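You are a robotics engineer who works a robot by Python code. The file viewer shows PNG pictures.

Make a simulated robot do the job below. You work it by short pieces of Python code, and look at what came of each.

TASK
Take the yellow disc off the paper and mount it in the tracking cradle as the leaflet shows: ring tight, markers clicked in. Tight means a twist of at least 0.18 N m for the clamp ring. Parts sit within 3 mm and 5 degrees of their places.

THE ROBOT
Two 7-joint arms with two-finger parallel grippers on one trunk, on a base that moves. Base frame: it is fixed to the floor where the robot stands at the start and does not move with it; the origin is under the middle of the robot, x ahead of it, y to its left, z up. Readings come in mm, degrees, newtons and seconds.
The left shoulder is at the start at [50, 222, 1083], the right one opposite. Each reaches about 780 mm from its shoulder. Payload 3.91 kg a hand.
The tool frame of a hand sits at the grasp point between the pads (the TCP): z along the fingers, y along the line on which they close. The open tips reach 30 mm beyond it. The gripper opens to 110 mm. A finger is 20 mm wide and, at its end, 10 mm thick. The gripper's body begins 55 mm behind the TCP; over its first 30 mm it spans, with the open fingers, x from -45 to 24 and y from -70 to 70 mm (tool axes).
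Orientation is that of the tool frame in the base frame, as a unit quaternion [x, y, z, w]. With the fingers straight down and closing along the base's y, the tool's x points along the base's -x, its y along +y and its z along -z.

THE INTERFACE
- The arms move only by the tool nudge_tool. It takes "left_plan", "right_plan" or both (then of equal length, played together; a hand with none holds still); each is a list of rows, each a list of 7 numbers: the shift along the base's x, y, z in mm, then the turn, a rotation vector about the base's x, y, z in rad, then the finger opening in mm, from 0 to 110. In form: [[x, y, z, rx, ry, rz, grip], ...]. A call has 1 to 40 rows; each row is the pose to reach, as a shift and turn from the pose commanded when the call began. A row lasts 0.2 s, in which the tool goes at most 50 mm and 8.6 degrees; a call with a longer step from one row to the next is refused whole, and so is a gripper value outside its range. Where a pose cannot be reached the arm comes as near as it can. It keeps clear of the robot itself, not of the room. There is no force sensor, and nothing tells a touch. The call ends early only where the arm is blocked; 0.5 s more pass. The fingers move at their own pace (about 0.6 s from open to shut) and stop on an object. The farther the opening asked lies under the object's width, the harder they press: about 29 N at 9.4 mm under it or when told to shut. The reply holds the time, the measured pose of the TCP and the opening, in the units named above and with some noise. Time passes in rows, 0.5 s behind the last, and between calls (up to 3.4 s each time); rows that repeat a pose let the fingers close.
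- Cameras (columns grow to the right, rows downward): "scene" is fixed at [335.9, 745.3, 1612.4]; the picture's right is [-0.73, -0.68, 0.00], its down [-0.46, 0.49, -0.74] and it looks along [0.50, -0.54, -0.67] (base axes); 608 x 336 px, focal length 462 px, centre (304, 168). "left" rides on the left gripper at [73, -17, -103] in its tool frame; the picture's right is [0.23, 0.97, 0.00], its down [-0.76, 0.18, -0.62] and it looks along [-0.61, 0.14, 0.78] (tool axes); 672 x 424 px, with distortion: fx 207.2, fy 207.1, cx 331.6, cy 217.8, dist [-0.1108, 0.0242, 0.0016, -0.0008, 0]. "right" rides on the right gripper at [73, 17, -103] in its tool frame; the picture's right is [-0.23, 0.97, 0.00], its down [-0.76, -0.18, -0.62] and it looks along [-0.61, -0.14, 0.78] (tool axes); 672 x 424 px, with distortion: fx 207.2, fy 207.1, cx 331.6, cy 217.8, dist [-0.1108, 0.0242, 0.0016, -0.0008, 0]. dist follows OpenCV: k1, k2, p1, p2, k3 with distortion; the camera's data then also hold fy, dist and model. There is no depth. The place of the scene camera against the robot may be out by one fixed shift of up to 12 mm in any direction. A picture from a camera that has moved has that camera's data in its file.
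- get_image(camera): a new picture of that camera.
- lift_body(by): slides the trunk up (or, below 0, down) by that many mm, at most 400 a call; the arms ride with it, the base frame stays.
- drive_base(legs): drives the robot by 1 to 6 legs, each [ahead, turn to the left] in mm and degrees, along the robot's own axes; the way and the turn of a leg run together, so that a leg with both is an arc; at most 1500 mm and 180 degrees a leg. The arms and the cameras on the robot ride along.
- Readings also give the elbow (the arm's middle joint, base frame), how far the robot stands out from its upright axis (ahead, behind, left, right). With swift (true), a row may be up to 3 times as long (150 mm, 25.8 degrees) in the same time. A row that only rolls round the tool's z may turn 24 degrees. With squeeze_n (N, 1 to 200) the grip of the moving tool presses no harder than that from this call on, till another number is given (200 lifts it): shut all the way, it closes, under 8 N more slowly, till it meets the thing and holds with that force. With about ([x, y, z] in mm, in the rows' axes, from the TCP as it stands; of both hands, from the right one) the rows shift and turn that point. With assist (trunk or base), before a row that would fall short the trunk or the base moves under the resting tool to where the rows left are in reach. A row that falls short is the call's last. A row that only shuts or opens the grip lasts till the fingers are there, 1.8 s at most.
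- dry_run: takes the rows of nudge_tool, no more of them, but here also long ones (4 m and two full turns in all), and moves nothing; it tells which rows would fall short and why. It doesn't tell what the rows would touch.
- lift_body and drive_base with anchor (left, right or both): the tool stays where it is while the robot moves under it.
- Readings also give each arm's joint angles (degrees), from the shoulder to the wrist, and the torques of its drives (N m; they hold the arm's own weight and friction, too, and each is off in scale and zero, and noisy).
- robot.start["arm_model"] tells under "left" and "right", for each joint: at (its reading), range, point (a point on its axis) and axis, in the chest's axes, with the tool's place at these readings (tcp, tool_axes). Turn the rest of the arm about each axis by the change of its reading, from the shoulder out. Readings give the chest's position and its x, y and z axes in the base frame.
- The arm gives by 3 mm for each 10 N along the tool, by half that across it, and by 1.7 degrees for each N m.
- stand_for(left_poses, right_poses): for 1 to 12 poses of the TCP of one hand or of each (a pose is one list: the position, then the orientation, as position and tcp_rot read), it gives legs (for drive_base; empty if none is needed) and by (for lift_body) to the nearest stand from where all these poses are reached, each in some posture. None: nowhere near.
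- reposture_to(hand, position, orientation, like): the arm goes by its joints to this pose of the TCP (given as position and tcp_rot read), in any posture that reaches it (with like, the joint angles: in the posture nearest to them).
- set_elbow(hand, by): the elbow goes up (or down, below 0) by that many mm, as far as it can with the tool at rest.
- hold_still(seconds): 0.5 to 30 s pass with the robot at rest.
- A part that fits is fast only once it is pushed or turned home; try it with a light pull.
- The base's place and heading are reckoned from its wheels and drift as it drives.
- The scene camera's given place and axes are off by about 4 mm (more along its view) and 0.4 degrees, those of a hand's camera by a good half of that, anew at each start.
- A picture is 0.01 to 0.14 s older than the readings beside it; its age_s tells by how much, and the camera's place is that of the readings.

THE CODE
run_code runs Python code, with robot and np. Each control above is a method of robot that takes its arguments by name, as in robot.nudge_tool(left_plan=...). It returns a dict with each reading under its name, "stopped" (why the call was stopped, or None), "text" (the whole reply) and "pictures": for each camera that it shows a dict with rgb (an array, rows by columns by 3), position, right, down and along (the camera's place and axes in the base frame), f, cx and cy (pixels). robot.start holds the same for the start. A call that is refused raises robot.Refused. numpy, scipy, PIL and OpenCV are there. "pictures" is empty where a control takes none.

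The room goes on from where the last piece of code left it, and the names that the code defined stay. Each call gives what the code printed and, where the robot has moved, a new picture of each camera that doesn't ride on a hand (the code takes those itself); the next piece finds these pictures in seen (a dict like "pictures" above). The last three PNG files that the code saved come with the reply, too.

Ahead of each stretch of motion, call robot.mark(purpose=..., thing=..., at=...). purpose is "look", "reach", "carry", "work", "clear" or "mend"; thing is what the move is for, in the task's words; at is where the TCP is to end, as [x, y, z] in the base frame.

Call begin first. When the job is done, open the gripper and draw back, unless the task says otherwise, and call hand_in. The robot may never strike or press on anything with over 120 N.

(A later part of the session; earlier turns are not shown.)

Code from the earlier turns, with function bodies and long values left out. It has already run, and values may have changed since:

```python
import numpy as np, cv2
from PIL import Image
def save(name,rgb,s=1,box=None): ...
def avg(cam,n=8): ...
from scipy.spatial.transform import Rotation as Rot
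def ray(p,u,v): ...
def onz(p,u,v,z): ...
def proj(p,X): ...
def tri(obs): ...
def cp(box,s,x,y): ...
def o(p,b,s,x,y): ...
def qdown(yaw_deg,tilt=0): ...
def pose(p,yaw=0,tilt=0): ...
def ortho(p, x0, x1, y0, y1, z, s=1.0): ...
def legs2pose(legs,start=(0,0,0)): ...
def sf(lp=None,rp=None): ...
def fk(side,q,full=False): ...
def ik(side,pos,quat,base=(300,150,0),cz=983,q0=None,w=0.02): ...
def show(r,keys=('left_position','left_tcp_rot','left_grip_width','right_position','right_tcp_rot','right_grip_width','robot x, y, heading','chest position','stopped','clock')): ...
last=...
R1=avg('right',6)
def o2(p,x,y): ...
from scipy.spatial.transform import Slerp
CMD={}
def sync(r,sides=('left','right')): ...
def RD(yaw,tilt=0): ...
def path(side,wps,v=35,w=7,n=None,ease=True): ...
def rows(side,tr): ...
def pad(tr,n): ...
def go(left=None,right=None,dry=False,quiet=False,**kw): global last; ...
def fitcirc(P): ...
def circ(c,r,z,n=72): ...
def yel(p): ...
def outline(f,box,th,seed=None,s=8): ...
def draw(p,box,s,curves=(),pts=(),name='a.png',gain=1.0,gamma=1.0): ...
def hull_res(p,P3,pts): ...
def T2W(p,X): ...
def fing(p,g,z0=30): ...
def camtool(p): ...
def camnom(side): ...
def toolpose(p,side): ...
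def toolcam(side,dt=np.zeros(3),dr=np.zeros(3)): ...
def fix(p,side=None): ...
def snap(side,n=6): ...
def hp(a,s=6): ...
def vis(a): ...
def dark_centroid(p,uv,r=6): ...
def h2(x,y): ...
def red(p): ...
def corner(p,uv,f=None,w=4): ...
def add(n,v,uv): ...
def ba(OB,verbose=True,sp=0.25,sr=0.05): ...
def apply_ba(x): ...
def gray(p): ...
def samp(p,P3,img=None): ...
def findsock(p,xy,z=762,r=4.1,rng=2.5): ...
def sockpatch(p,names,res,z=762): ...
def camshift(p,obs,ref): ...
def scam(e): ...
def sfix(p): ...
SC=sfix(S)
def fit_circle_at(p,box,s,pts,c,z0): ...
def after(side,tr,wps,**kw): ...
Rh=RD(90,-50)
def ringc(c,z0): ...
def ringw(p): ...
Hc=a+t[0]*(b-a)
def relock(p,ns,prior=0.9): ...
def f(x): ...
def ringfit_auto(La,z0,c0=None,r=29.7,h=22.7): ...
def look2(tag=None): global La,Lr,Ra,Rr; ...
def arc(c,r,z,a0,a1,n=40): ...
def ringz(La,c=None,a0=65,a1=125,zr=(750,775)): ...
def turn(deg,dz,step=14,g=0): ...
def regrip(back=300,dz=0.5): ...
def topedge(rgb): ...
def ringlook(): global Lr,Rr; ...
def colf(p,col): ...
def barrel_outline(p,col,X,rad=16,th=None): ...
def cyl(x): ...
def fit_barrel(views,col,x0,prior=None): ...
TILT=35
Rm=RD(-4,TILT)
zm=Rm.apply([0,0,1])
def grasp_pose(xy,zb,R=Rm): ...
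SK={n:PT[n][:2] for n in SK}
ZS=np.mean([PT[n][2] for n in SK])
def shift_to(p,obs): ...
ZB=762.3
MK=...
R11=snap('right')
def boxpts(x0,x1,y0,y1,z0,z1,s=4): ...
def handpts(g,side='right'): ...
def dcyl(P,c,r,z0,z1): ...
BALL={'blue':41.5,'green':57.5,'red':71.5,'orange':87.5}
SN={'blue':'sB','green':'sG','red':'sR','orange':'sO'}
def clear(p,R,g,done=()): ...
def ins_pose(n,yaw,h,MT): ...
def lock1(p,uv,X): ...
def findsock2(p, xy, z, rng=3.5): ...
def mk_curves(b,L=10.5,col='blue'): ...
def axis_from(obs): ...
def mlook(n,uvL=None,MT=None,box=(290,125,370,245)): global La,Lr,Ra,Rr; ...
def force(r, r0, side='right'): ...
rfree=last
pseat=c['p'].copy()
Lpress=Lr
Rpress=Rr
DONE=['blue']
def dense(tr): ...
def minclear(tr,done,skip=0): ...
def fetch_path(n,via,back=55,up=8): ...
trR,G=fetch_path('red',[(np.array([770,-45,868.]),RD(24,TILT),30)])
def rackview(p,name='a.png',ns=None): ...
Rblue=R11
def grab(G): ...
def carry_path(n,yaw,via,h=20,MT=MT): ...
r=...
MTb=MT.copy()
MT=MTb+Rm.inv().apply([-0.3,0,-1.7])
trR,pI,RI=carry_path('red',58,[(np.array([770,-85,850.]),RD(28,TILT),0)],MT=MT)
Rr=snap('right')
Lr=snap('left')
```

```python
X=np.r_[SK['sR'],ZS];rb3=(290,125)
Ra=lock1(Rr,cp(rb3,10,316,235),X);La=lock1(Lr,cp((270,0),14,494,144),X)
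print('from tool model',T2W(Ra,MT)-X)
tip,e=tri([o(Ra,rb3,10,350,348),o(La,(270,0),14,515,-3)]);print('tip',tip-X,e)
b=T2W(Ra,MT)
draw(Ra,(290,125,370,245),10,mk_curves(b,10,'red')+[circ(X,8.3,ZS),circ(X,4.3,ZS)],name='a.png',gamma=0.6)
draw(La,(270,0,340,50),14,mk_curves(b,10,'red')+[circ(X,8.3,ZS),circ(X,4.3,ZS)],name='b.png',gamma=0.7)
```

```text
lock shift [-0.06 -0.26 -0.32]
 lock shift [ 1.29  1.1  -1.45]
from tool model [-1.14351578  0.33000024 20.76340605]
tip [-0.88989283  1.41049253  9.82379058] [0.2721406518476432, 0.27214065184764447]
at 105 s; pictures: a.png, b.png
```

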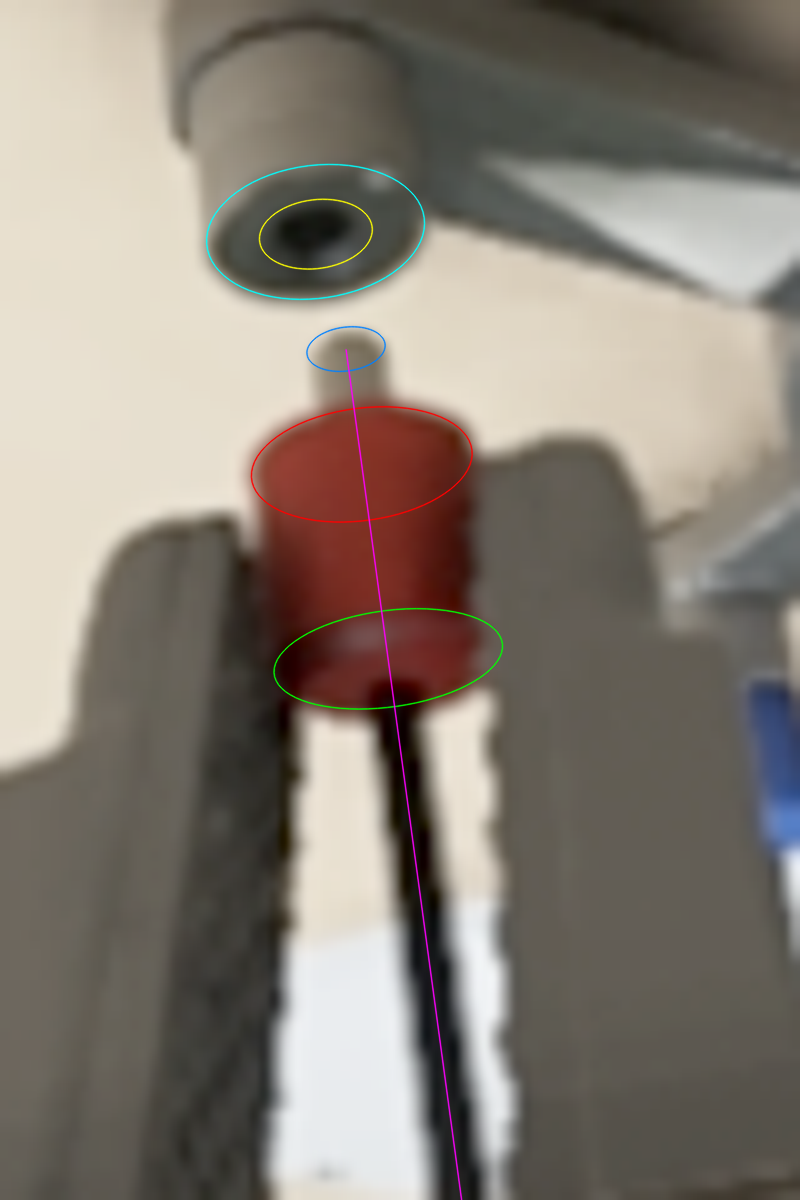

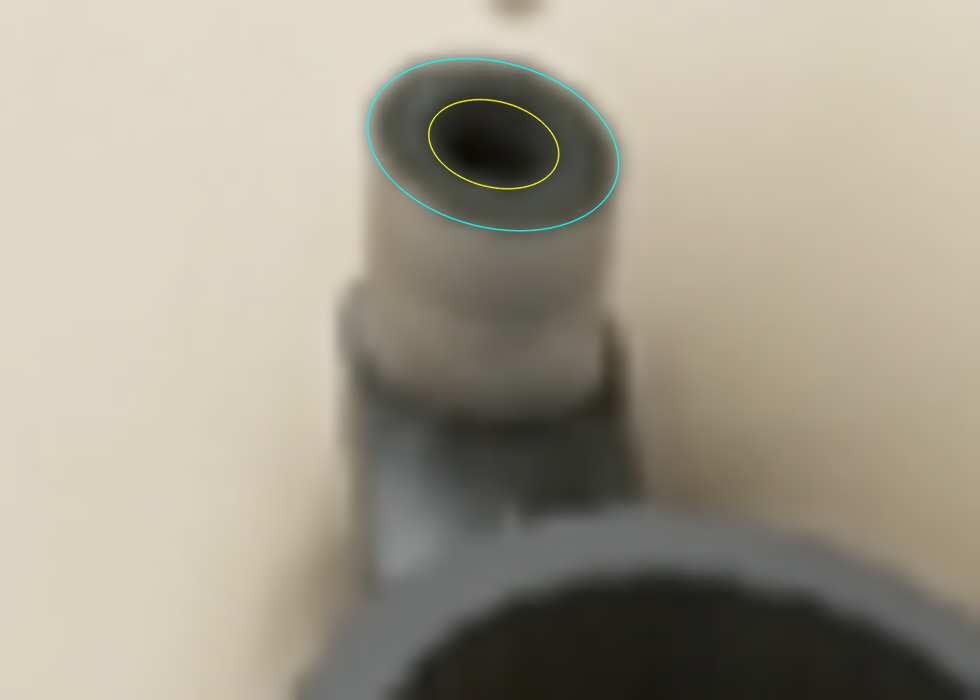

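```python
def seat(n,corr,gap,press=4.8):
    global rfree,pseat,Rseat
    r0=last;c=CMD['right'];p0=c['p']+np.r_[corr,0];d=gap-5.5
    go(right=[(p0+[0,0,-d*k],c['R'],0) for k in (0.12,0.36,0.6,0.82,1)])
    F=force(last,r0);print('entry force',F);rfree=last;mlook(n);Rseat=Rr
    pseat=CMD['right']['p'].copy()
    if F[2]<-6: print('met something');return False
    robot.mark(purpose='work',thing=n+' marker (press home)',at=list(map(float,pseat-[0,0,5.5])))
    go(right=[(pseat+[0,0,-z],c['R'],0) for z in (2.5,5,7,9,5.5+press)])
    print('press force',force(last,rfree));mlook(n)
    Image.fromarray(np.hstack([draw(q,(290,125,370,245),10,name=None,gamma=0.6) for q in (Rseat,Rr)])).save('b.png');return True
seat('red',[1.0,-0.9],20.2)
```

```text
right pos [618.9, -44.2, 801.5] err [-1.2  0.4  0.2] rot err [0.17 0.22 0.06] grip 15.8 
  q [75.8, 63.4, -106.4, 138.3, -132.7, 43.9, -151.4] tau [7.54, 1.71, 6.4, 2.6, -0.45, -0.26, 0.22]
stopped None chest [302.2, 77.9, 1076.7] t 106.1
entry force [ 3.3  1.2 -4.8]
right tcp(cam) [619.5  -44.32 802.37] - cmd [-0.59  0.31  1.08] rot [0.08 0.26 0.01]
left tcp(cam) [574.86 154.05 780.24] - cmd [-0.22  0.37  2.1 ] rot [ 0.19 -0.08 -0.4 ]
base (by readings) [ 0.25 -0.55  6.36]
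right pos [617.8, -44.1, 798.7] err [-2.3  0.5  7.7] rot err [ 0.48 -0.19  0.22] grip 15.8 
  q [74.6, 63.4, -106.5, 137.9, -134.6, 43.0, -151.1] tau [4.24, 2.3, 3.1, 0.6, -0.08, 0.6, 0.18]
stopped None chest [301.1, 78.2, 1078.0] t 107.1
press force [  0.9   1.7 -12. ]
right tcp(cam) [619.45 -44.55 798.14] - cmd [-0.64  0.08  7.15] rot [ 0.49 -0.19  0.06]
left tcp(cam) [574.77 153.93 780.23] - cmd [-0.31  0.24  2.09] rot [ 0.19 -0.13 -0.38]
base (by readings) [ 0.46 -0.53  2.27]
at 107 s; pictures: scene, a.png, b.png
```

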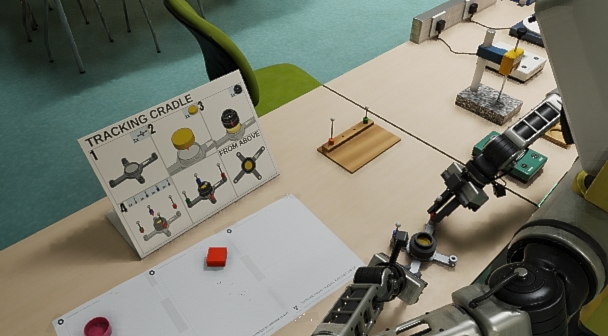

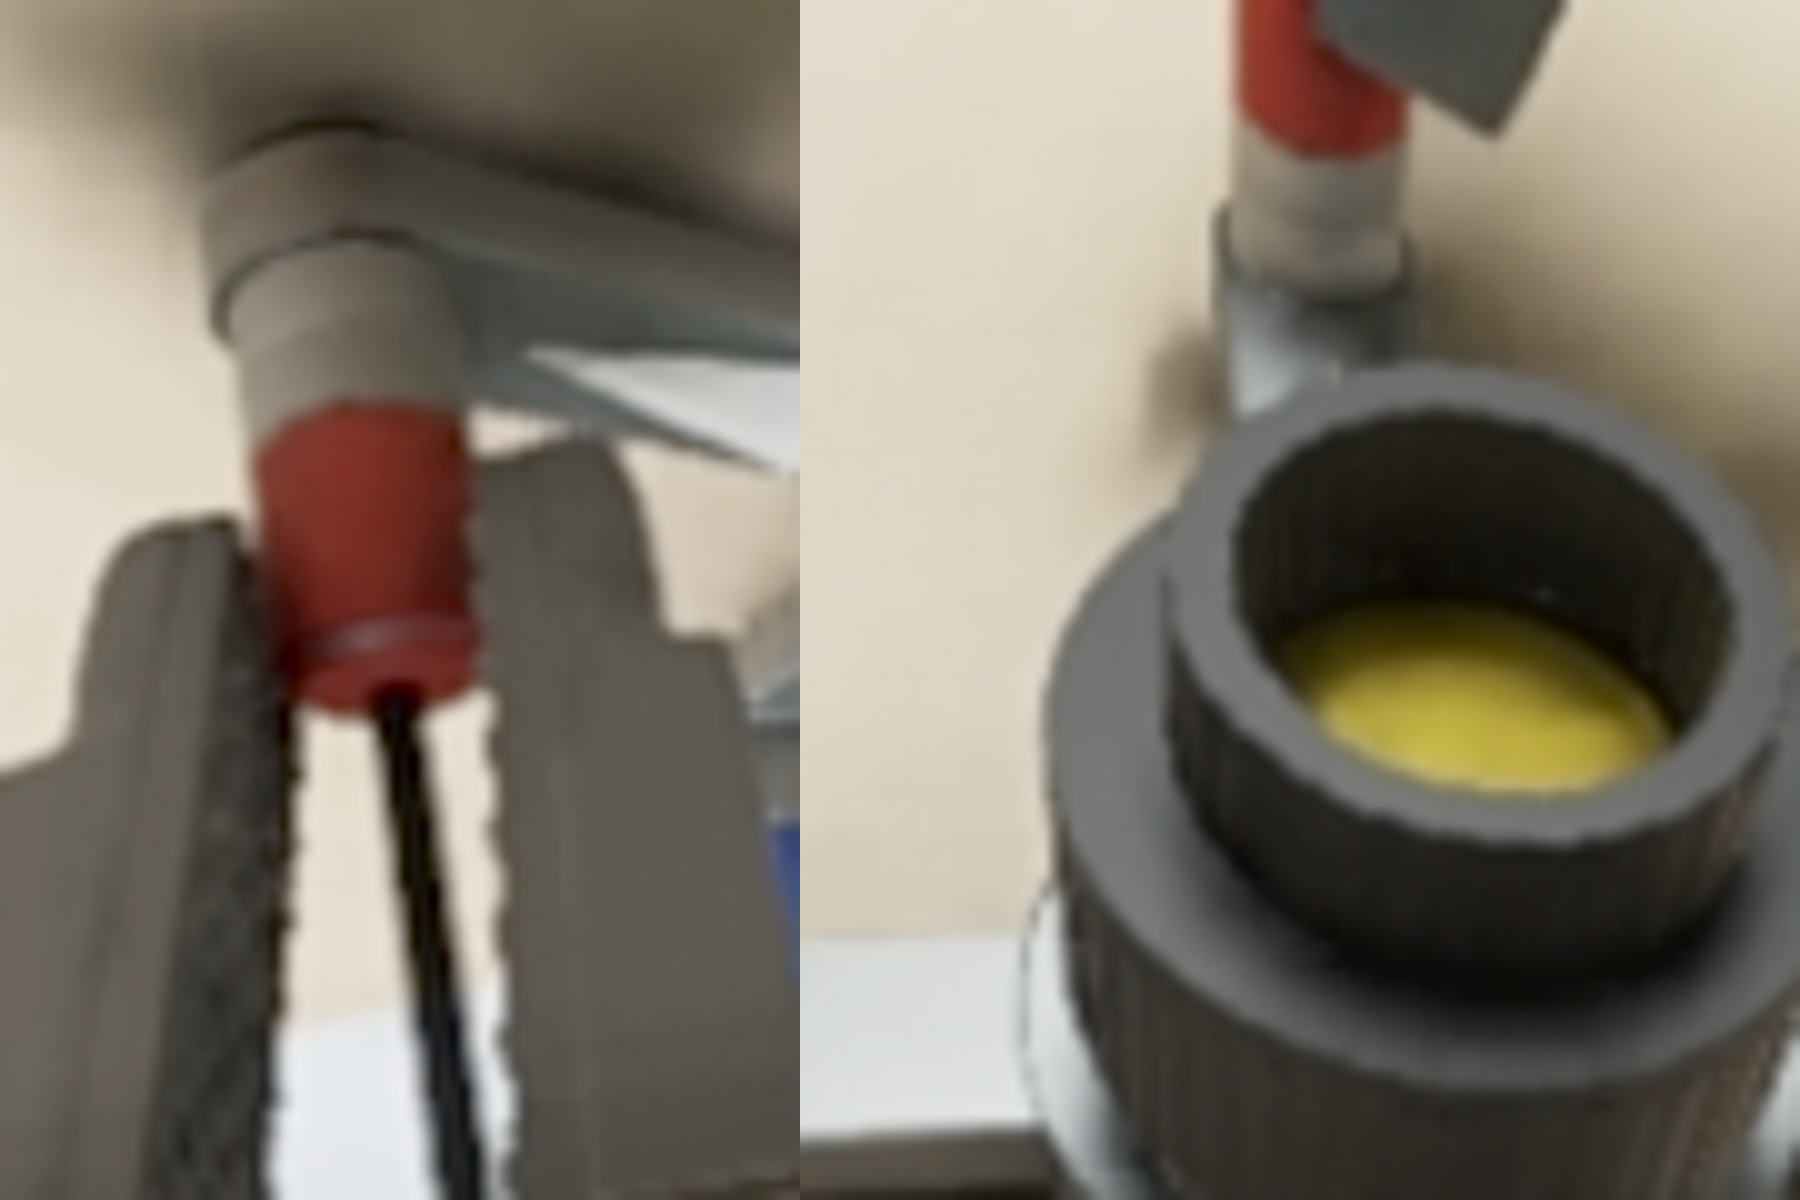

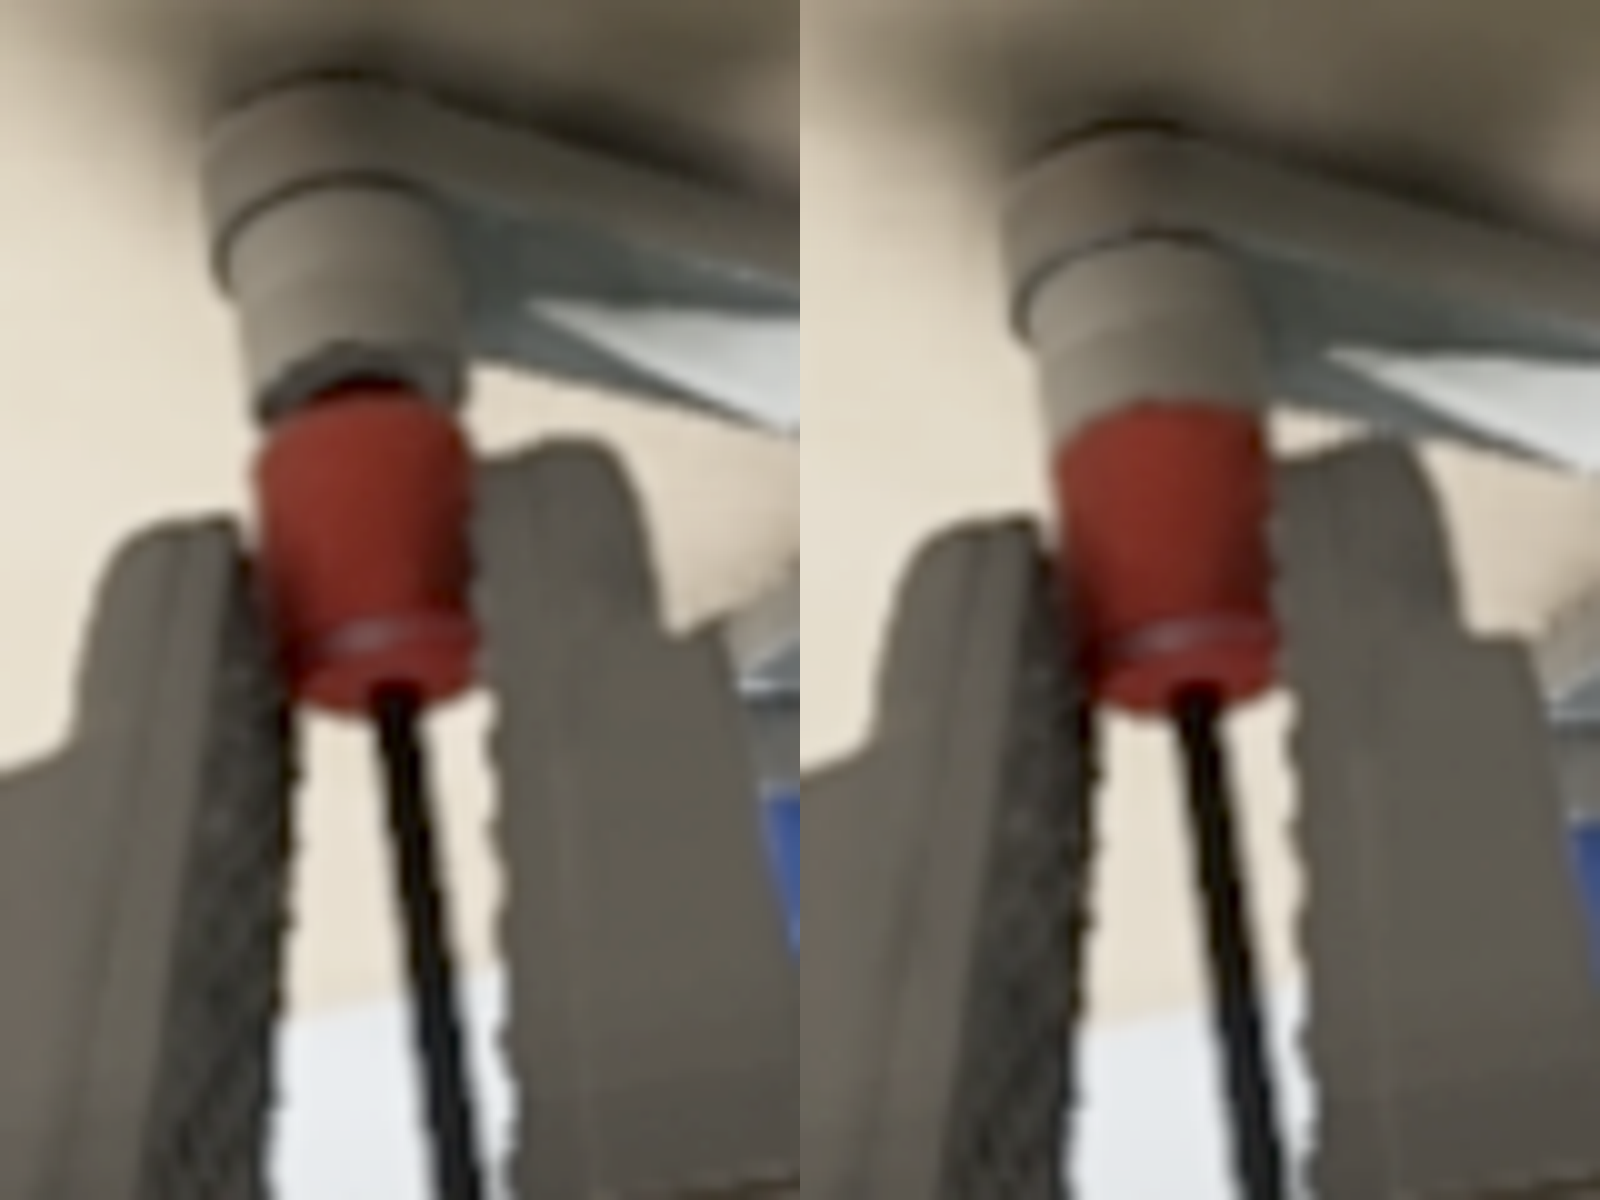

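```python
def pull(n,zfree,extra=3.2):
    global Rpress,Lpress
    Rpress,Lpress=Rr,Lr;c=CMD['right'];z0=c['p'][2];z1=pseat[2]-zfree+extra
    robot.mark(purpose='work',thing=n+' marker (light pull)',at=[float(pseat[0]),float(pseat[1]),float(z1)])
    go(right=[(np.r_[pseat[:2],z0+(z1-z0)*k],c['R'],0) for k in (0.35,0.6,0.82,1)],squeeze_n=3)
    print('pull force',force(last,rfree));mlook(n)
    Image.fromarray(np.hstack([draw(q,(290,125,370,245),10,name=None,gamma=0.6) for q in (Rpress,Rr)])).save('b.png')
pull('red',4.4)
```

```text
right pos [620.3, -45.1, 799.4] err [ 0.2 -0.5 -0.7] rot err [-0.35  0.05  0.24] grip 16.9 
  q [75.4, 63.0, -106.3, 138.1, -133.4, 44.4, -151.3] tau [8.87, 1.93, 7.77, 4.27, -0.33, -0.78, 0.26]
stopped None chest [302.1, 79.0, 1077.6] t 108.3
pull force [-2.7 -1.7  7.7]
right tcp(cam) [619.64 -44.62 799.19] - cmd [-0.45  0.02 -0.9 ] rot [-0.37  0.09  0.19]
left tcp(cam) [574.71 153.98 780.24] - cmd [-0.37  0.29  2.1 ] rot [ 0.2  -0.06 -0.41]
base (by readings) [ 0.46 -1.07  3.12]
at 108 s; pictures: scene, a.png, b.png
```

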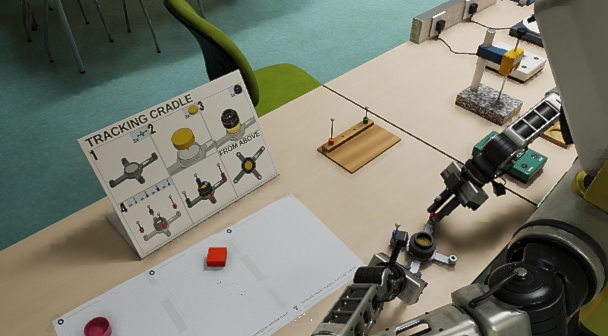

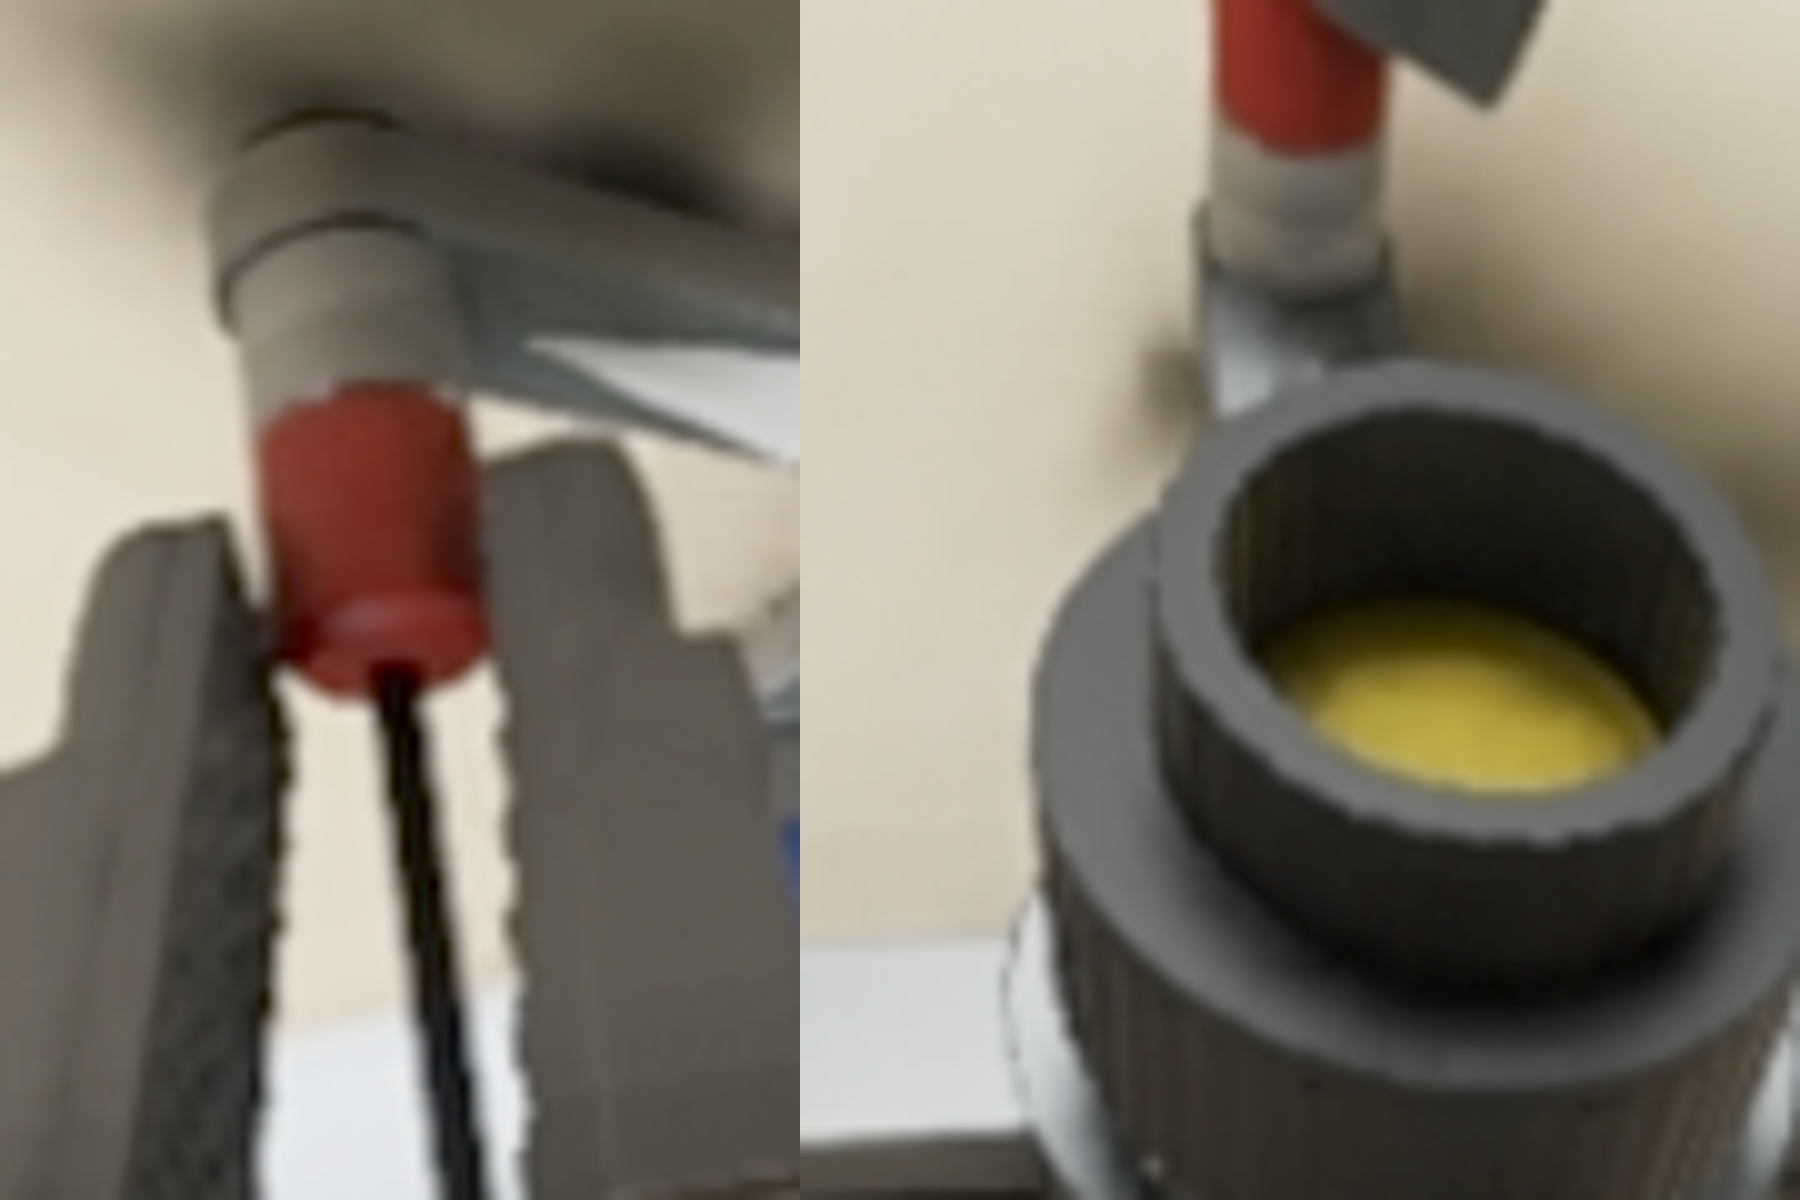

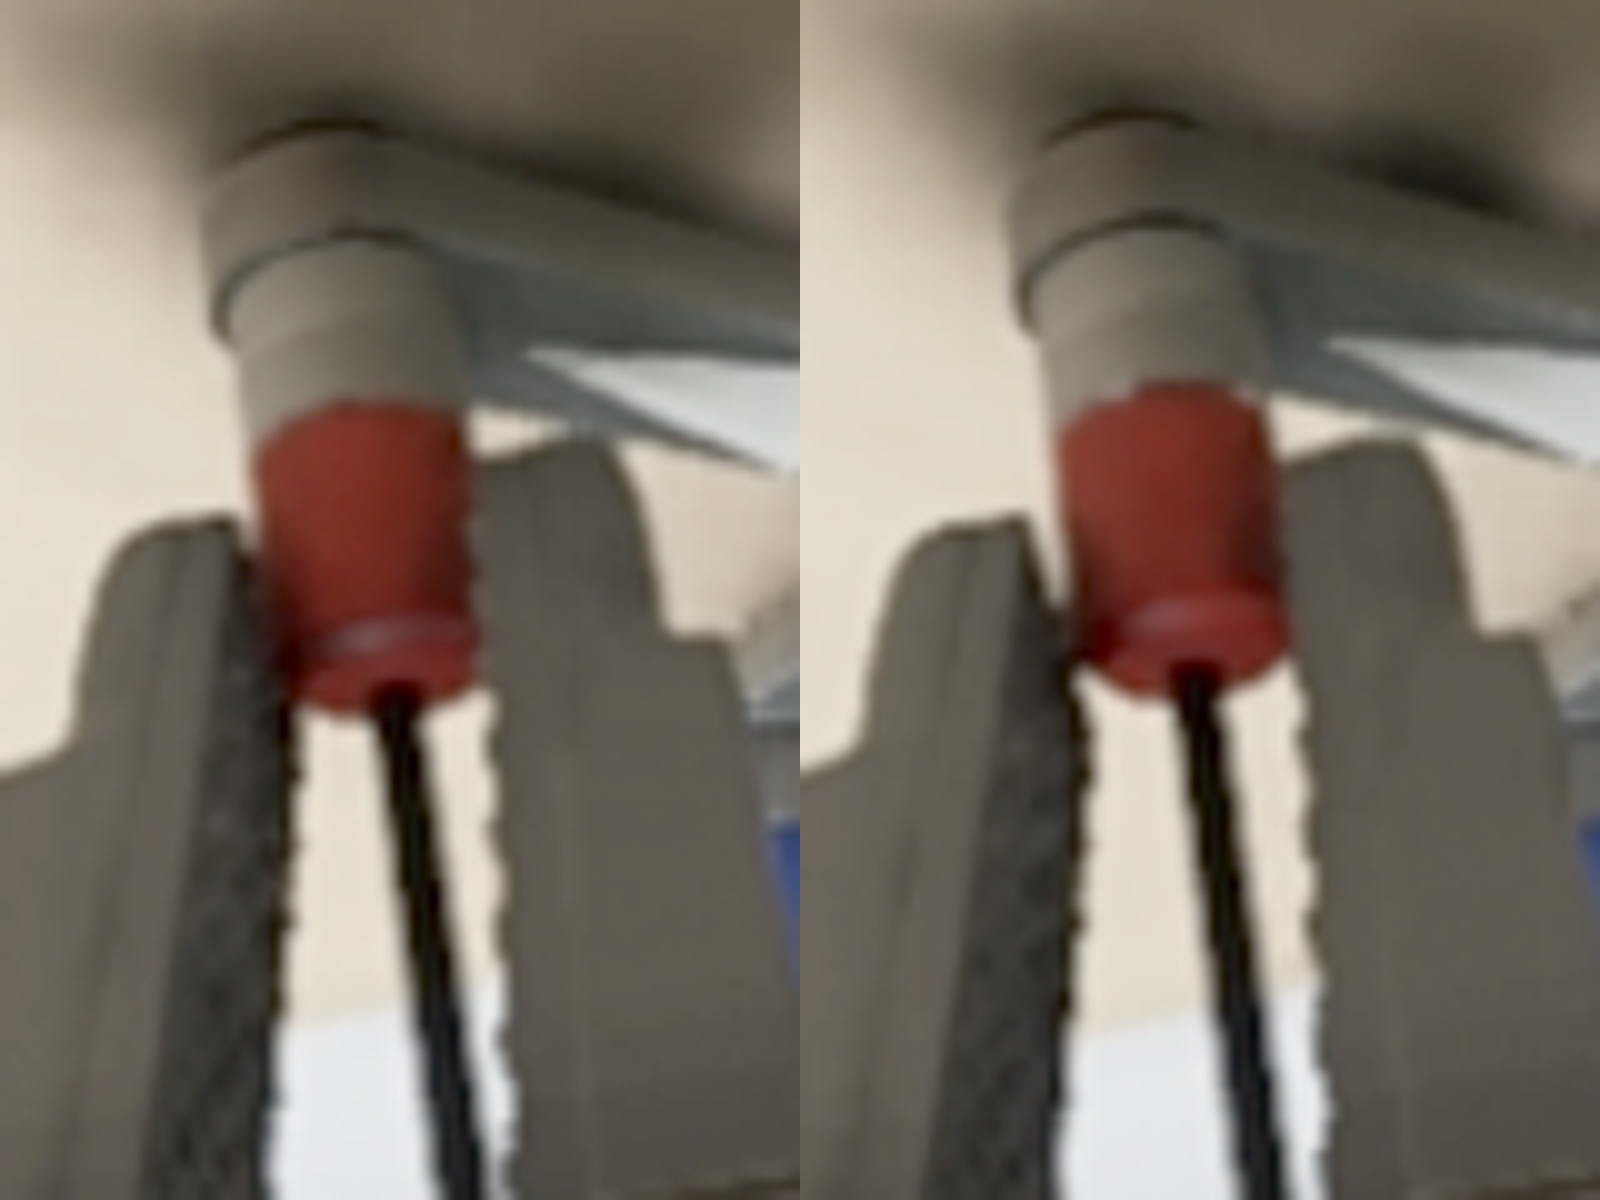

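```python
DONE=['blue','red']
def fetch_path2(n,via,back=30,up=14):
    c=CMD['right'];zt=c['R'].apply([0,0,1]);u=np.r_[zt[:2]/np.linalg.norm(zt[:2]),0]
    G=grasp_pose(MK[n],ZB)+[0.9,0,0.0];pre=G-zm*22+[0,0,2]
    op=[(c['p'],c['R'],28)]
    return after('right',op,[(c['p']-u*back+[0,0,up],None,28)]+via+[(pre+[-35,3,24],Rm,30),(pre,Rm,30)],v=40),G
trR,G=fetch_path2('green',[(np.array([660,-105,822.]),RD(50,TILT),30),(np.array([790,-170,845.]),RD(24,TILT),30)],back=33,up=8)
c=CMD['left']
trL=after('left',[(c['p'],Rh,36)],[(c['p']+[0,22,22],None,40),(np.array([600,245,835.]),RD(80,-50),50)],v=25)
print(len(trR),len(trL),minclear(trR,DONE),[clear(p,R,g,DONE)['red'] for p,R,g in trR[:9]])
r=go(left=trL,right=trR+[(G,Rm,30)],dry=True)
```

```text
17 8 {'ring': 38.4, 'blue': 89.4, 'red': 5.4} [5.4, 6.3, 13.3, 19.2, 26.4, 54.6, 70.5, 88.6, 110.3]
every row is in reach
at 108 s; pictures: scene
```

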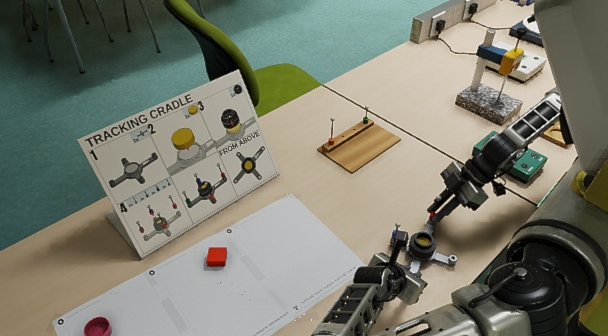

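```python
g1=tri([o(SC,(0,0),3,1535,185),o2(R1,150,525)]);g2=onz(SC,*cp((0,0),3,1368,300),745);g3=onz(SC,*cp((0,0),3,1500,375),740)
print(g1,g2,g3)
if max(g1[0][1],g2[1],g3[1])<-380:
    robot.mark(purpose='reach',thing='green marker',at=list(map(float,G)))
    go(left=trL,right=trR,squeeze_n=28)
    Rr=snap('right');Lr=snap('left');rackview(Rr);save('left.png',Lr['rgb'],2)
```

```text
(array([ 717.85087503, -542.87465563,  947.1892199 ]), [0.5070803061701011, 0.507080306170179]) [ 854.58042669 -558.36094252  745.        ] [ 687.28660609 -536.60079285  740.        ]
left pos [600.4, 246.2, 835.8] err [0.4 1.2 0.8] rot err [ 0.31 -0.23 -0.02] grip 50.2 
  q [70.5, 78.4, -95.1, 124.4, -56.3, 48.4, -77.3] tau [6.05, 1.62, 4.95, 2.01, 0.61, -0.2, 0.01]
right pos [962.3, -235.7, 815.9] err [ 0.5 -2.5  0.9] rot err [ 0.15 -0.06  0.08] grip 29.7 
  q [81.1, 38.0, -96.2, 61.2, -111.2, 46.3, -143.1] tau [15.28, 1.49, 7.17, 1.78, -0.22, -0.56, 0.28]
stopped None chest [301.2, 78.6, 1078.9] t 112.5
right tcp(cam) [ 964.55 -234.56  814.93] - cmd [ 2.75 -1.36 -0.07] rot [ 0.15 -0.05  0.04]
left tcp(cam) [601.23 245.95 835.12] - cmd [1.23 0.95 0.12] rot [ 0.26 -0.31 -0.06]
at 113 s; pictures: scene, a.png, left.png
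```

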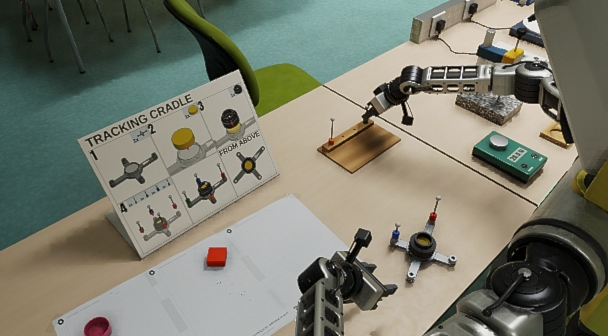

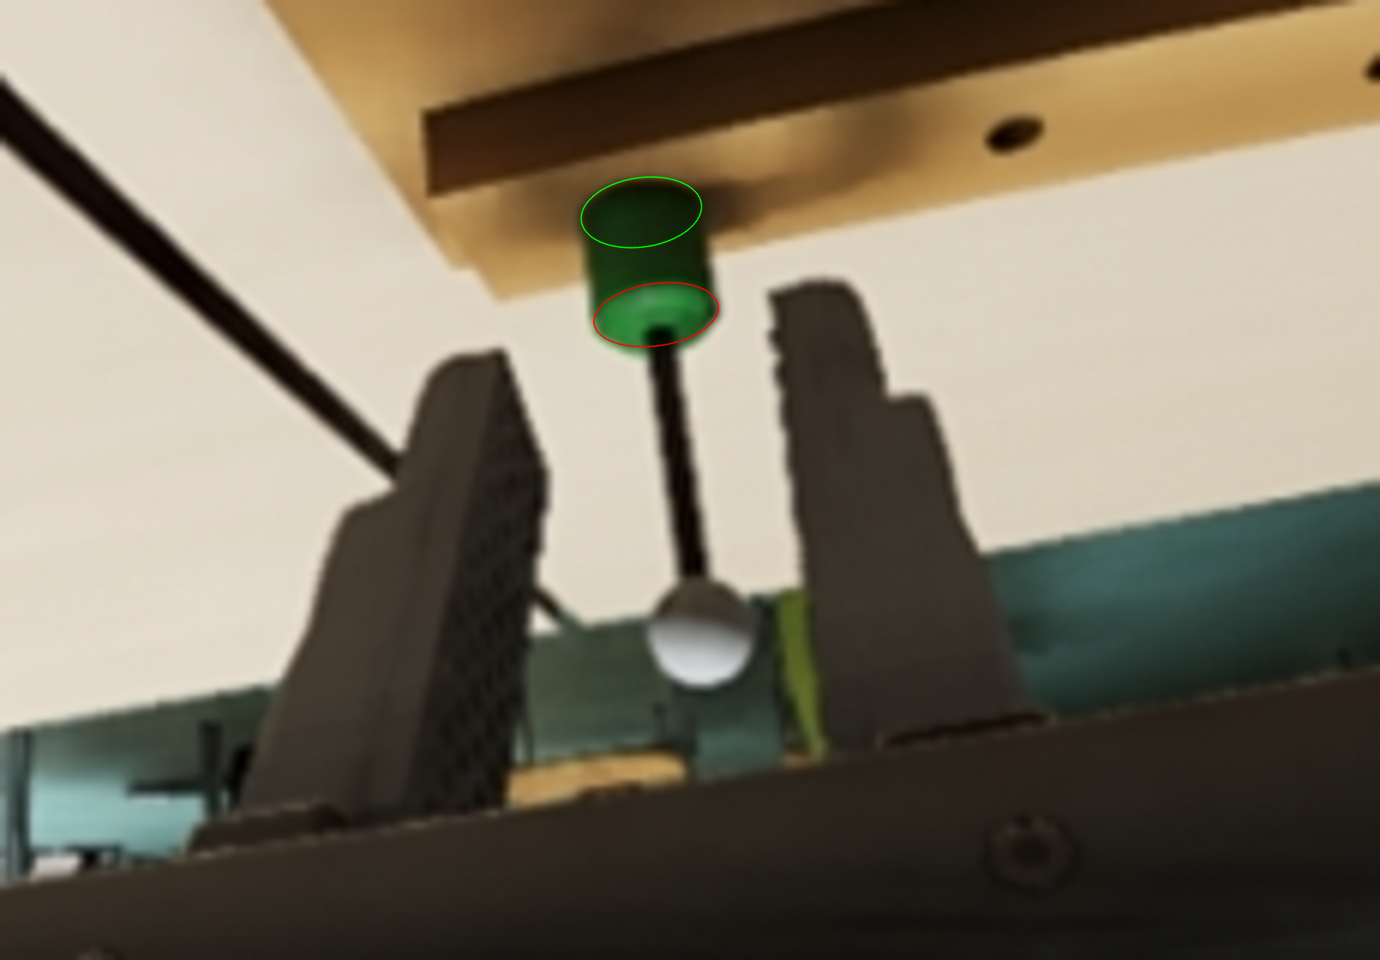

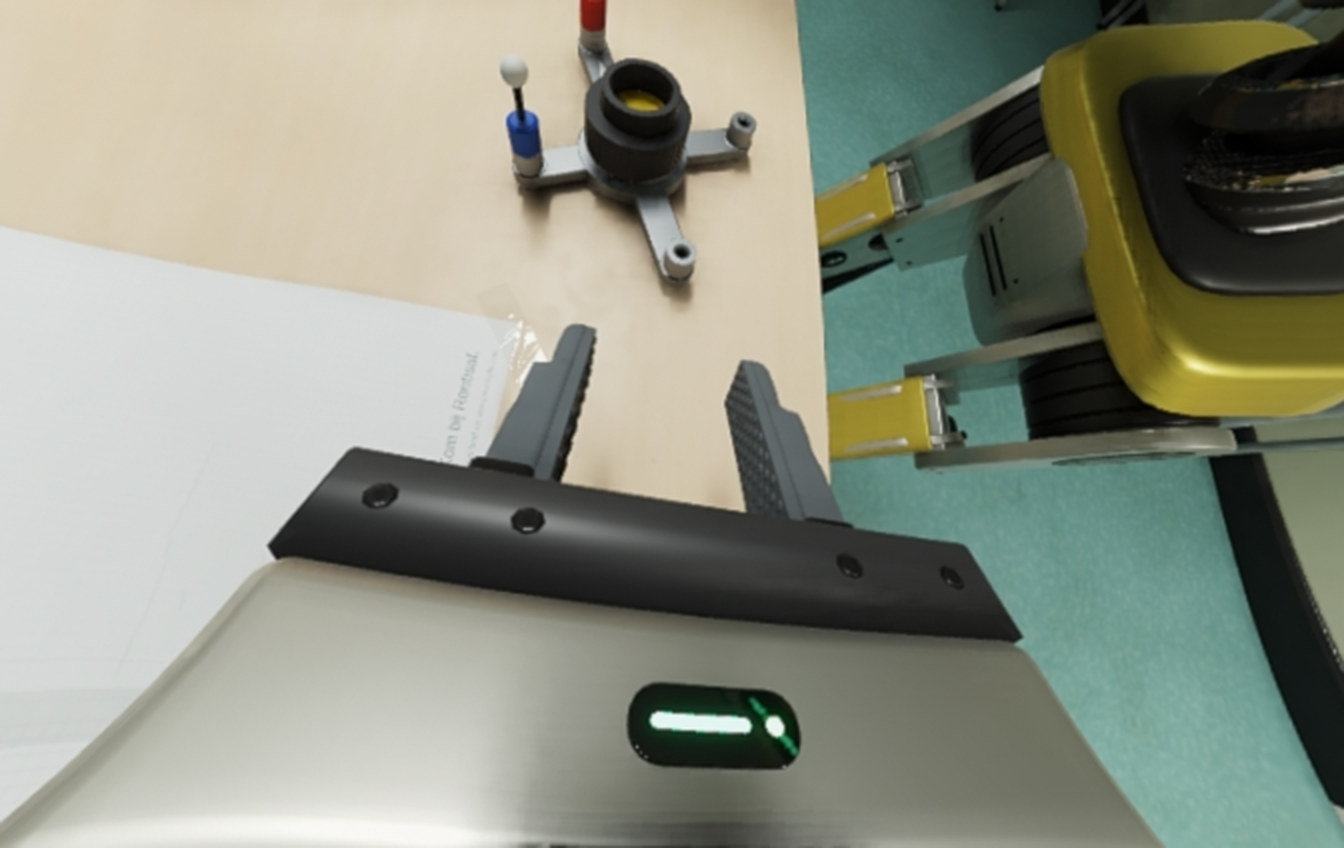

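```python
Rg_=grab(G+[-1.3,1.2,-0.4])
def mkclear(tr,MT,col,done):
    out={}
    for p,R,g in dense(tr):
        b=p+R.apply(MT);P=np.vstack([circ(b,r_,b[2]+h,12) for r_,h in[(3,-10),(8,0),(8,8),(8,16),(2,30),(6,BALL[col])]])
        d={'ring':min(dcyl(P,Hc,30,750,779.5),dcyl(P,Hc,21.5,750,794))}
        for n in done: d[n]=min(dcyl(P,SK[SN[n]],8.3,750,779),dcyl(P,SK[SN[n]],6,750,ZS+BALL[n]+6))
        for k in d: out[k]=round(min(out.get(k,1e9),float(d[k])),1)
    return out
def carry_path2(n,yaw,via,h=20,MT=MT,last_off=(7,-4,12)):
    c=CMD['right'];pI,RI=ins_pose(n,yaw,h,MT)
    up=[(c['p']+[0,0,z],Rm,0) for z in (3,10,22)]
    return after('right',up,[(c['p']+[-25,8,48],RD(-2,TILT),0)]+via+[(pI+last_off,RD(yaw-1,TILT),0),(pI,RI,0)],v=40),pI,RI
MT=MTb+Rm.inv().apply([0,0,-0.8])
trR,pI,RI=carry_path2('green',64,[(np.array([760,-25,875.]),RD(30,TILT),0),(np.array([640,88,872.]),RD(54,TILT),0)],MT=MT,last_off=(10,-2,24))
print(len(trR),minclear(trR,DONE),mkclear(trR,MT,'green',DONE));r=go(right=trR+[(pI-[0,0,26],RI,0)],dry=True)
```

```text
right pos [972.0, -233.6, 794.8] err [-1.1 -0.7  0.2] rot err [0.16 0.05 0.08] grip 15.6 
  q [78.8, 34.5, -95.9, 54.9, -109.9, 43.7, -145.8] tau [15.8, 1.38, 6.87, 1.23, -0.14, -0.51, 0.2]
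stopped None chest [301.2, 78.6, 1078.9] t 114.6
right tcp(cam) [ 972.27 -233.84  794.  ] - cmd [-0.81 -0.96 -0.58] rot [0.07 0.08 0.08]
23 {'ring': 33.5, 'blue': 31.3, 'red': 54.0} {'ring': 46.6, 'blue': 20.3, 'red': 100.0}
every row is in reach
at 115 s; pictures: scene, a.png
```

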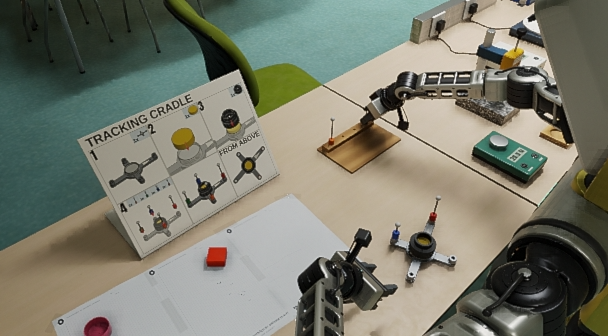

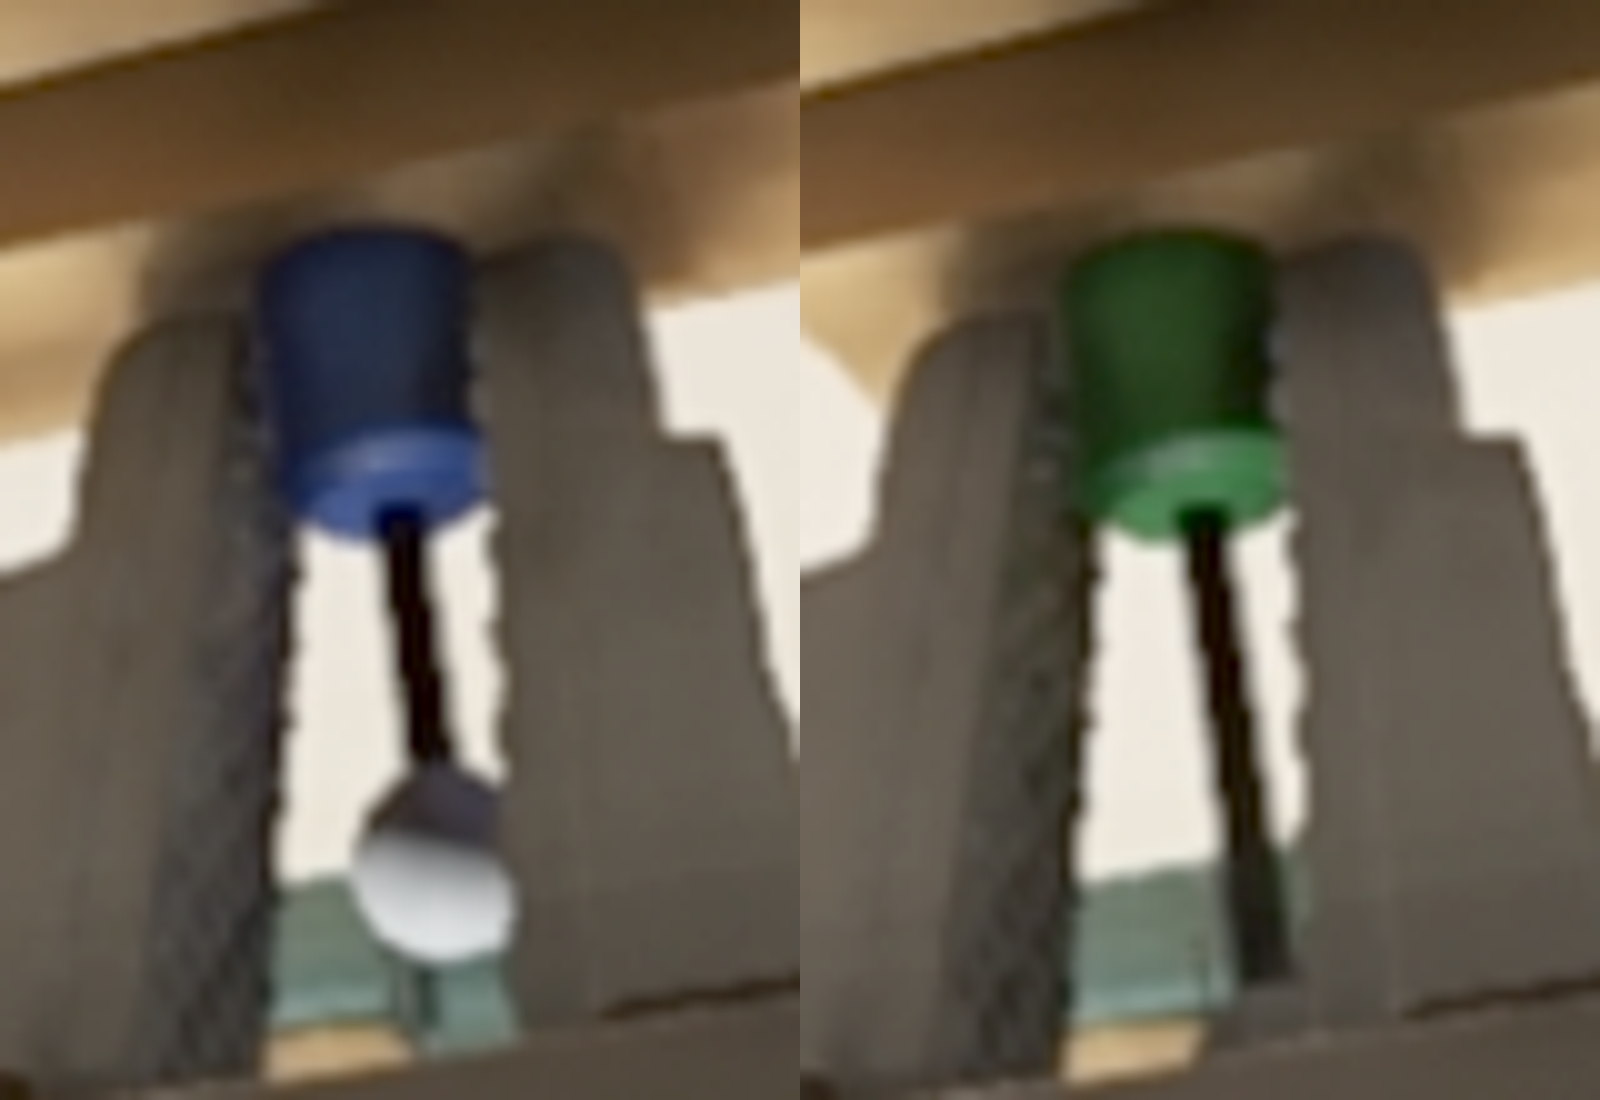

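```python
MT=MTb+Rm.inv().apply([0.6,0,-0.2])
trR,pI,RI=carry_path2('green',64,[(np.array([760,-25,877.]),RD(30,TILT),0),(np.array([640,88,876.]),RD(54,TILT),0)],MT=MT,last_off=(10,-2,24))
robot.mark(purpose='carry',thing='green marker',at=list(map(float,pI-[0,0,20])))
go(right=trR)
Rr=snap('right');Lr=snap('left');save('right.png',Rr['rgb'],2)
draw(Rr,(290,125,370,245),10,name='a.png',gamma=0.6);draw(Lr,(305,75,375,150),14,name='b.png',gamma=0.7)
```

```text
right pos [569.0, 126.6, 814.3] err [-0.9  0.8 -0.2] rot err [ 0.03 -0.23 -0.22] grip 15.6 
  q [77.3, 20.8, -106.8, 133.4, -143.7, 62.9, -119.9] tau [9.52, -0.09, 7.05, 3.48, -0.36, -0.26, 0.24]
stopped None chest [299.9, 78.6, 1079.1] t 119.5
right tcp(cam) [570.21 127.32 814.75] - cmd [0.35 1.53 0.26] rot [ 0.22 -0.23 -0.2 ]
left tcp(cam) [601.23 245.93 835.13] - cmd [1.23 0.93 0.13] rot [ 0.26 -0.31 -0.07]
at 120 s; pictures: scene, right.png, a.png, b.png
```

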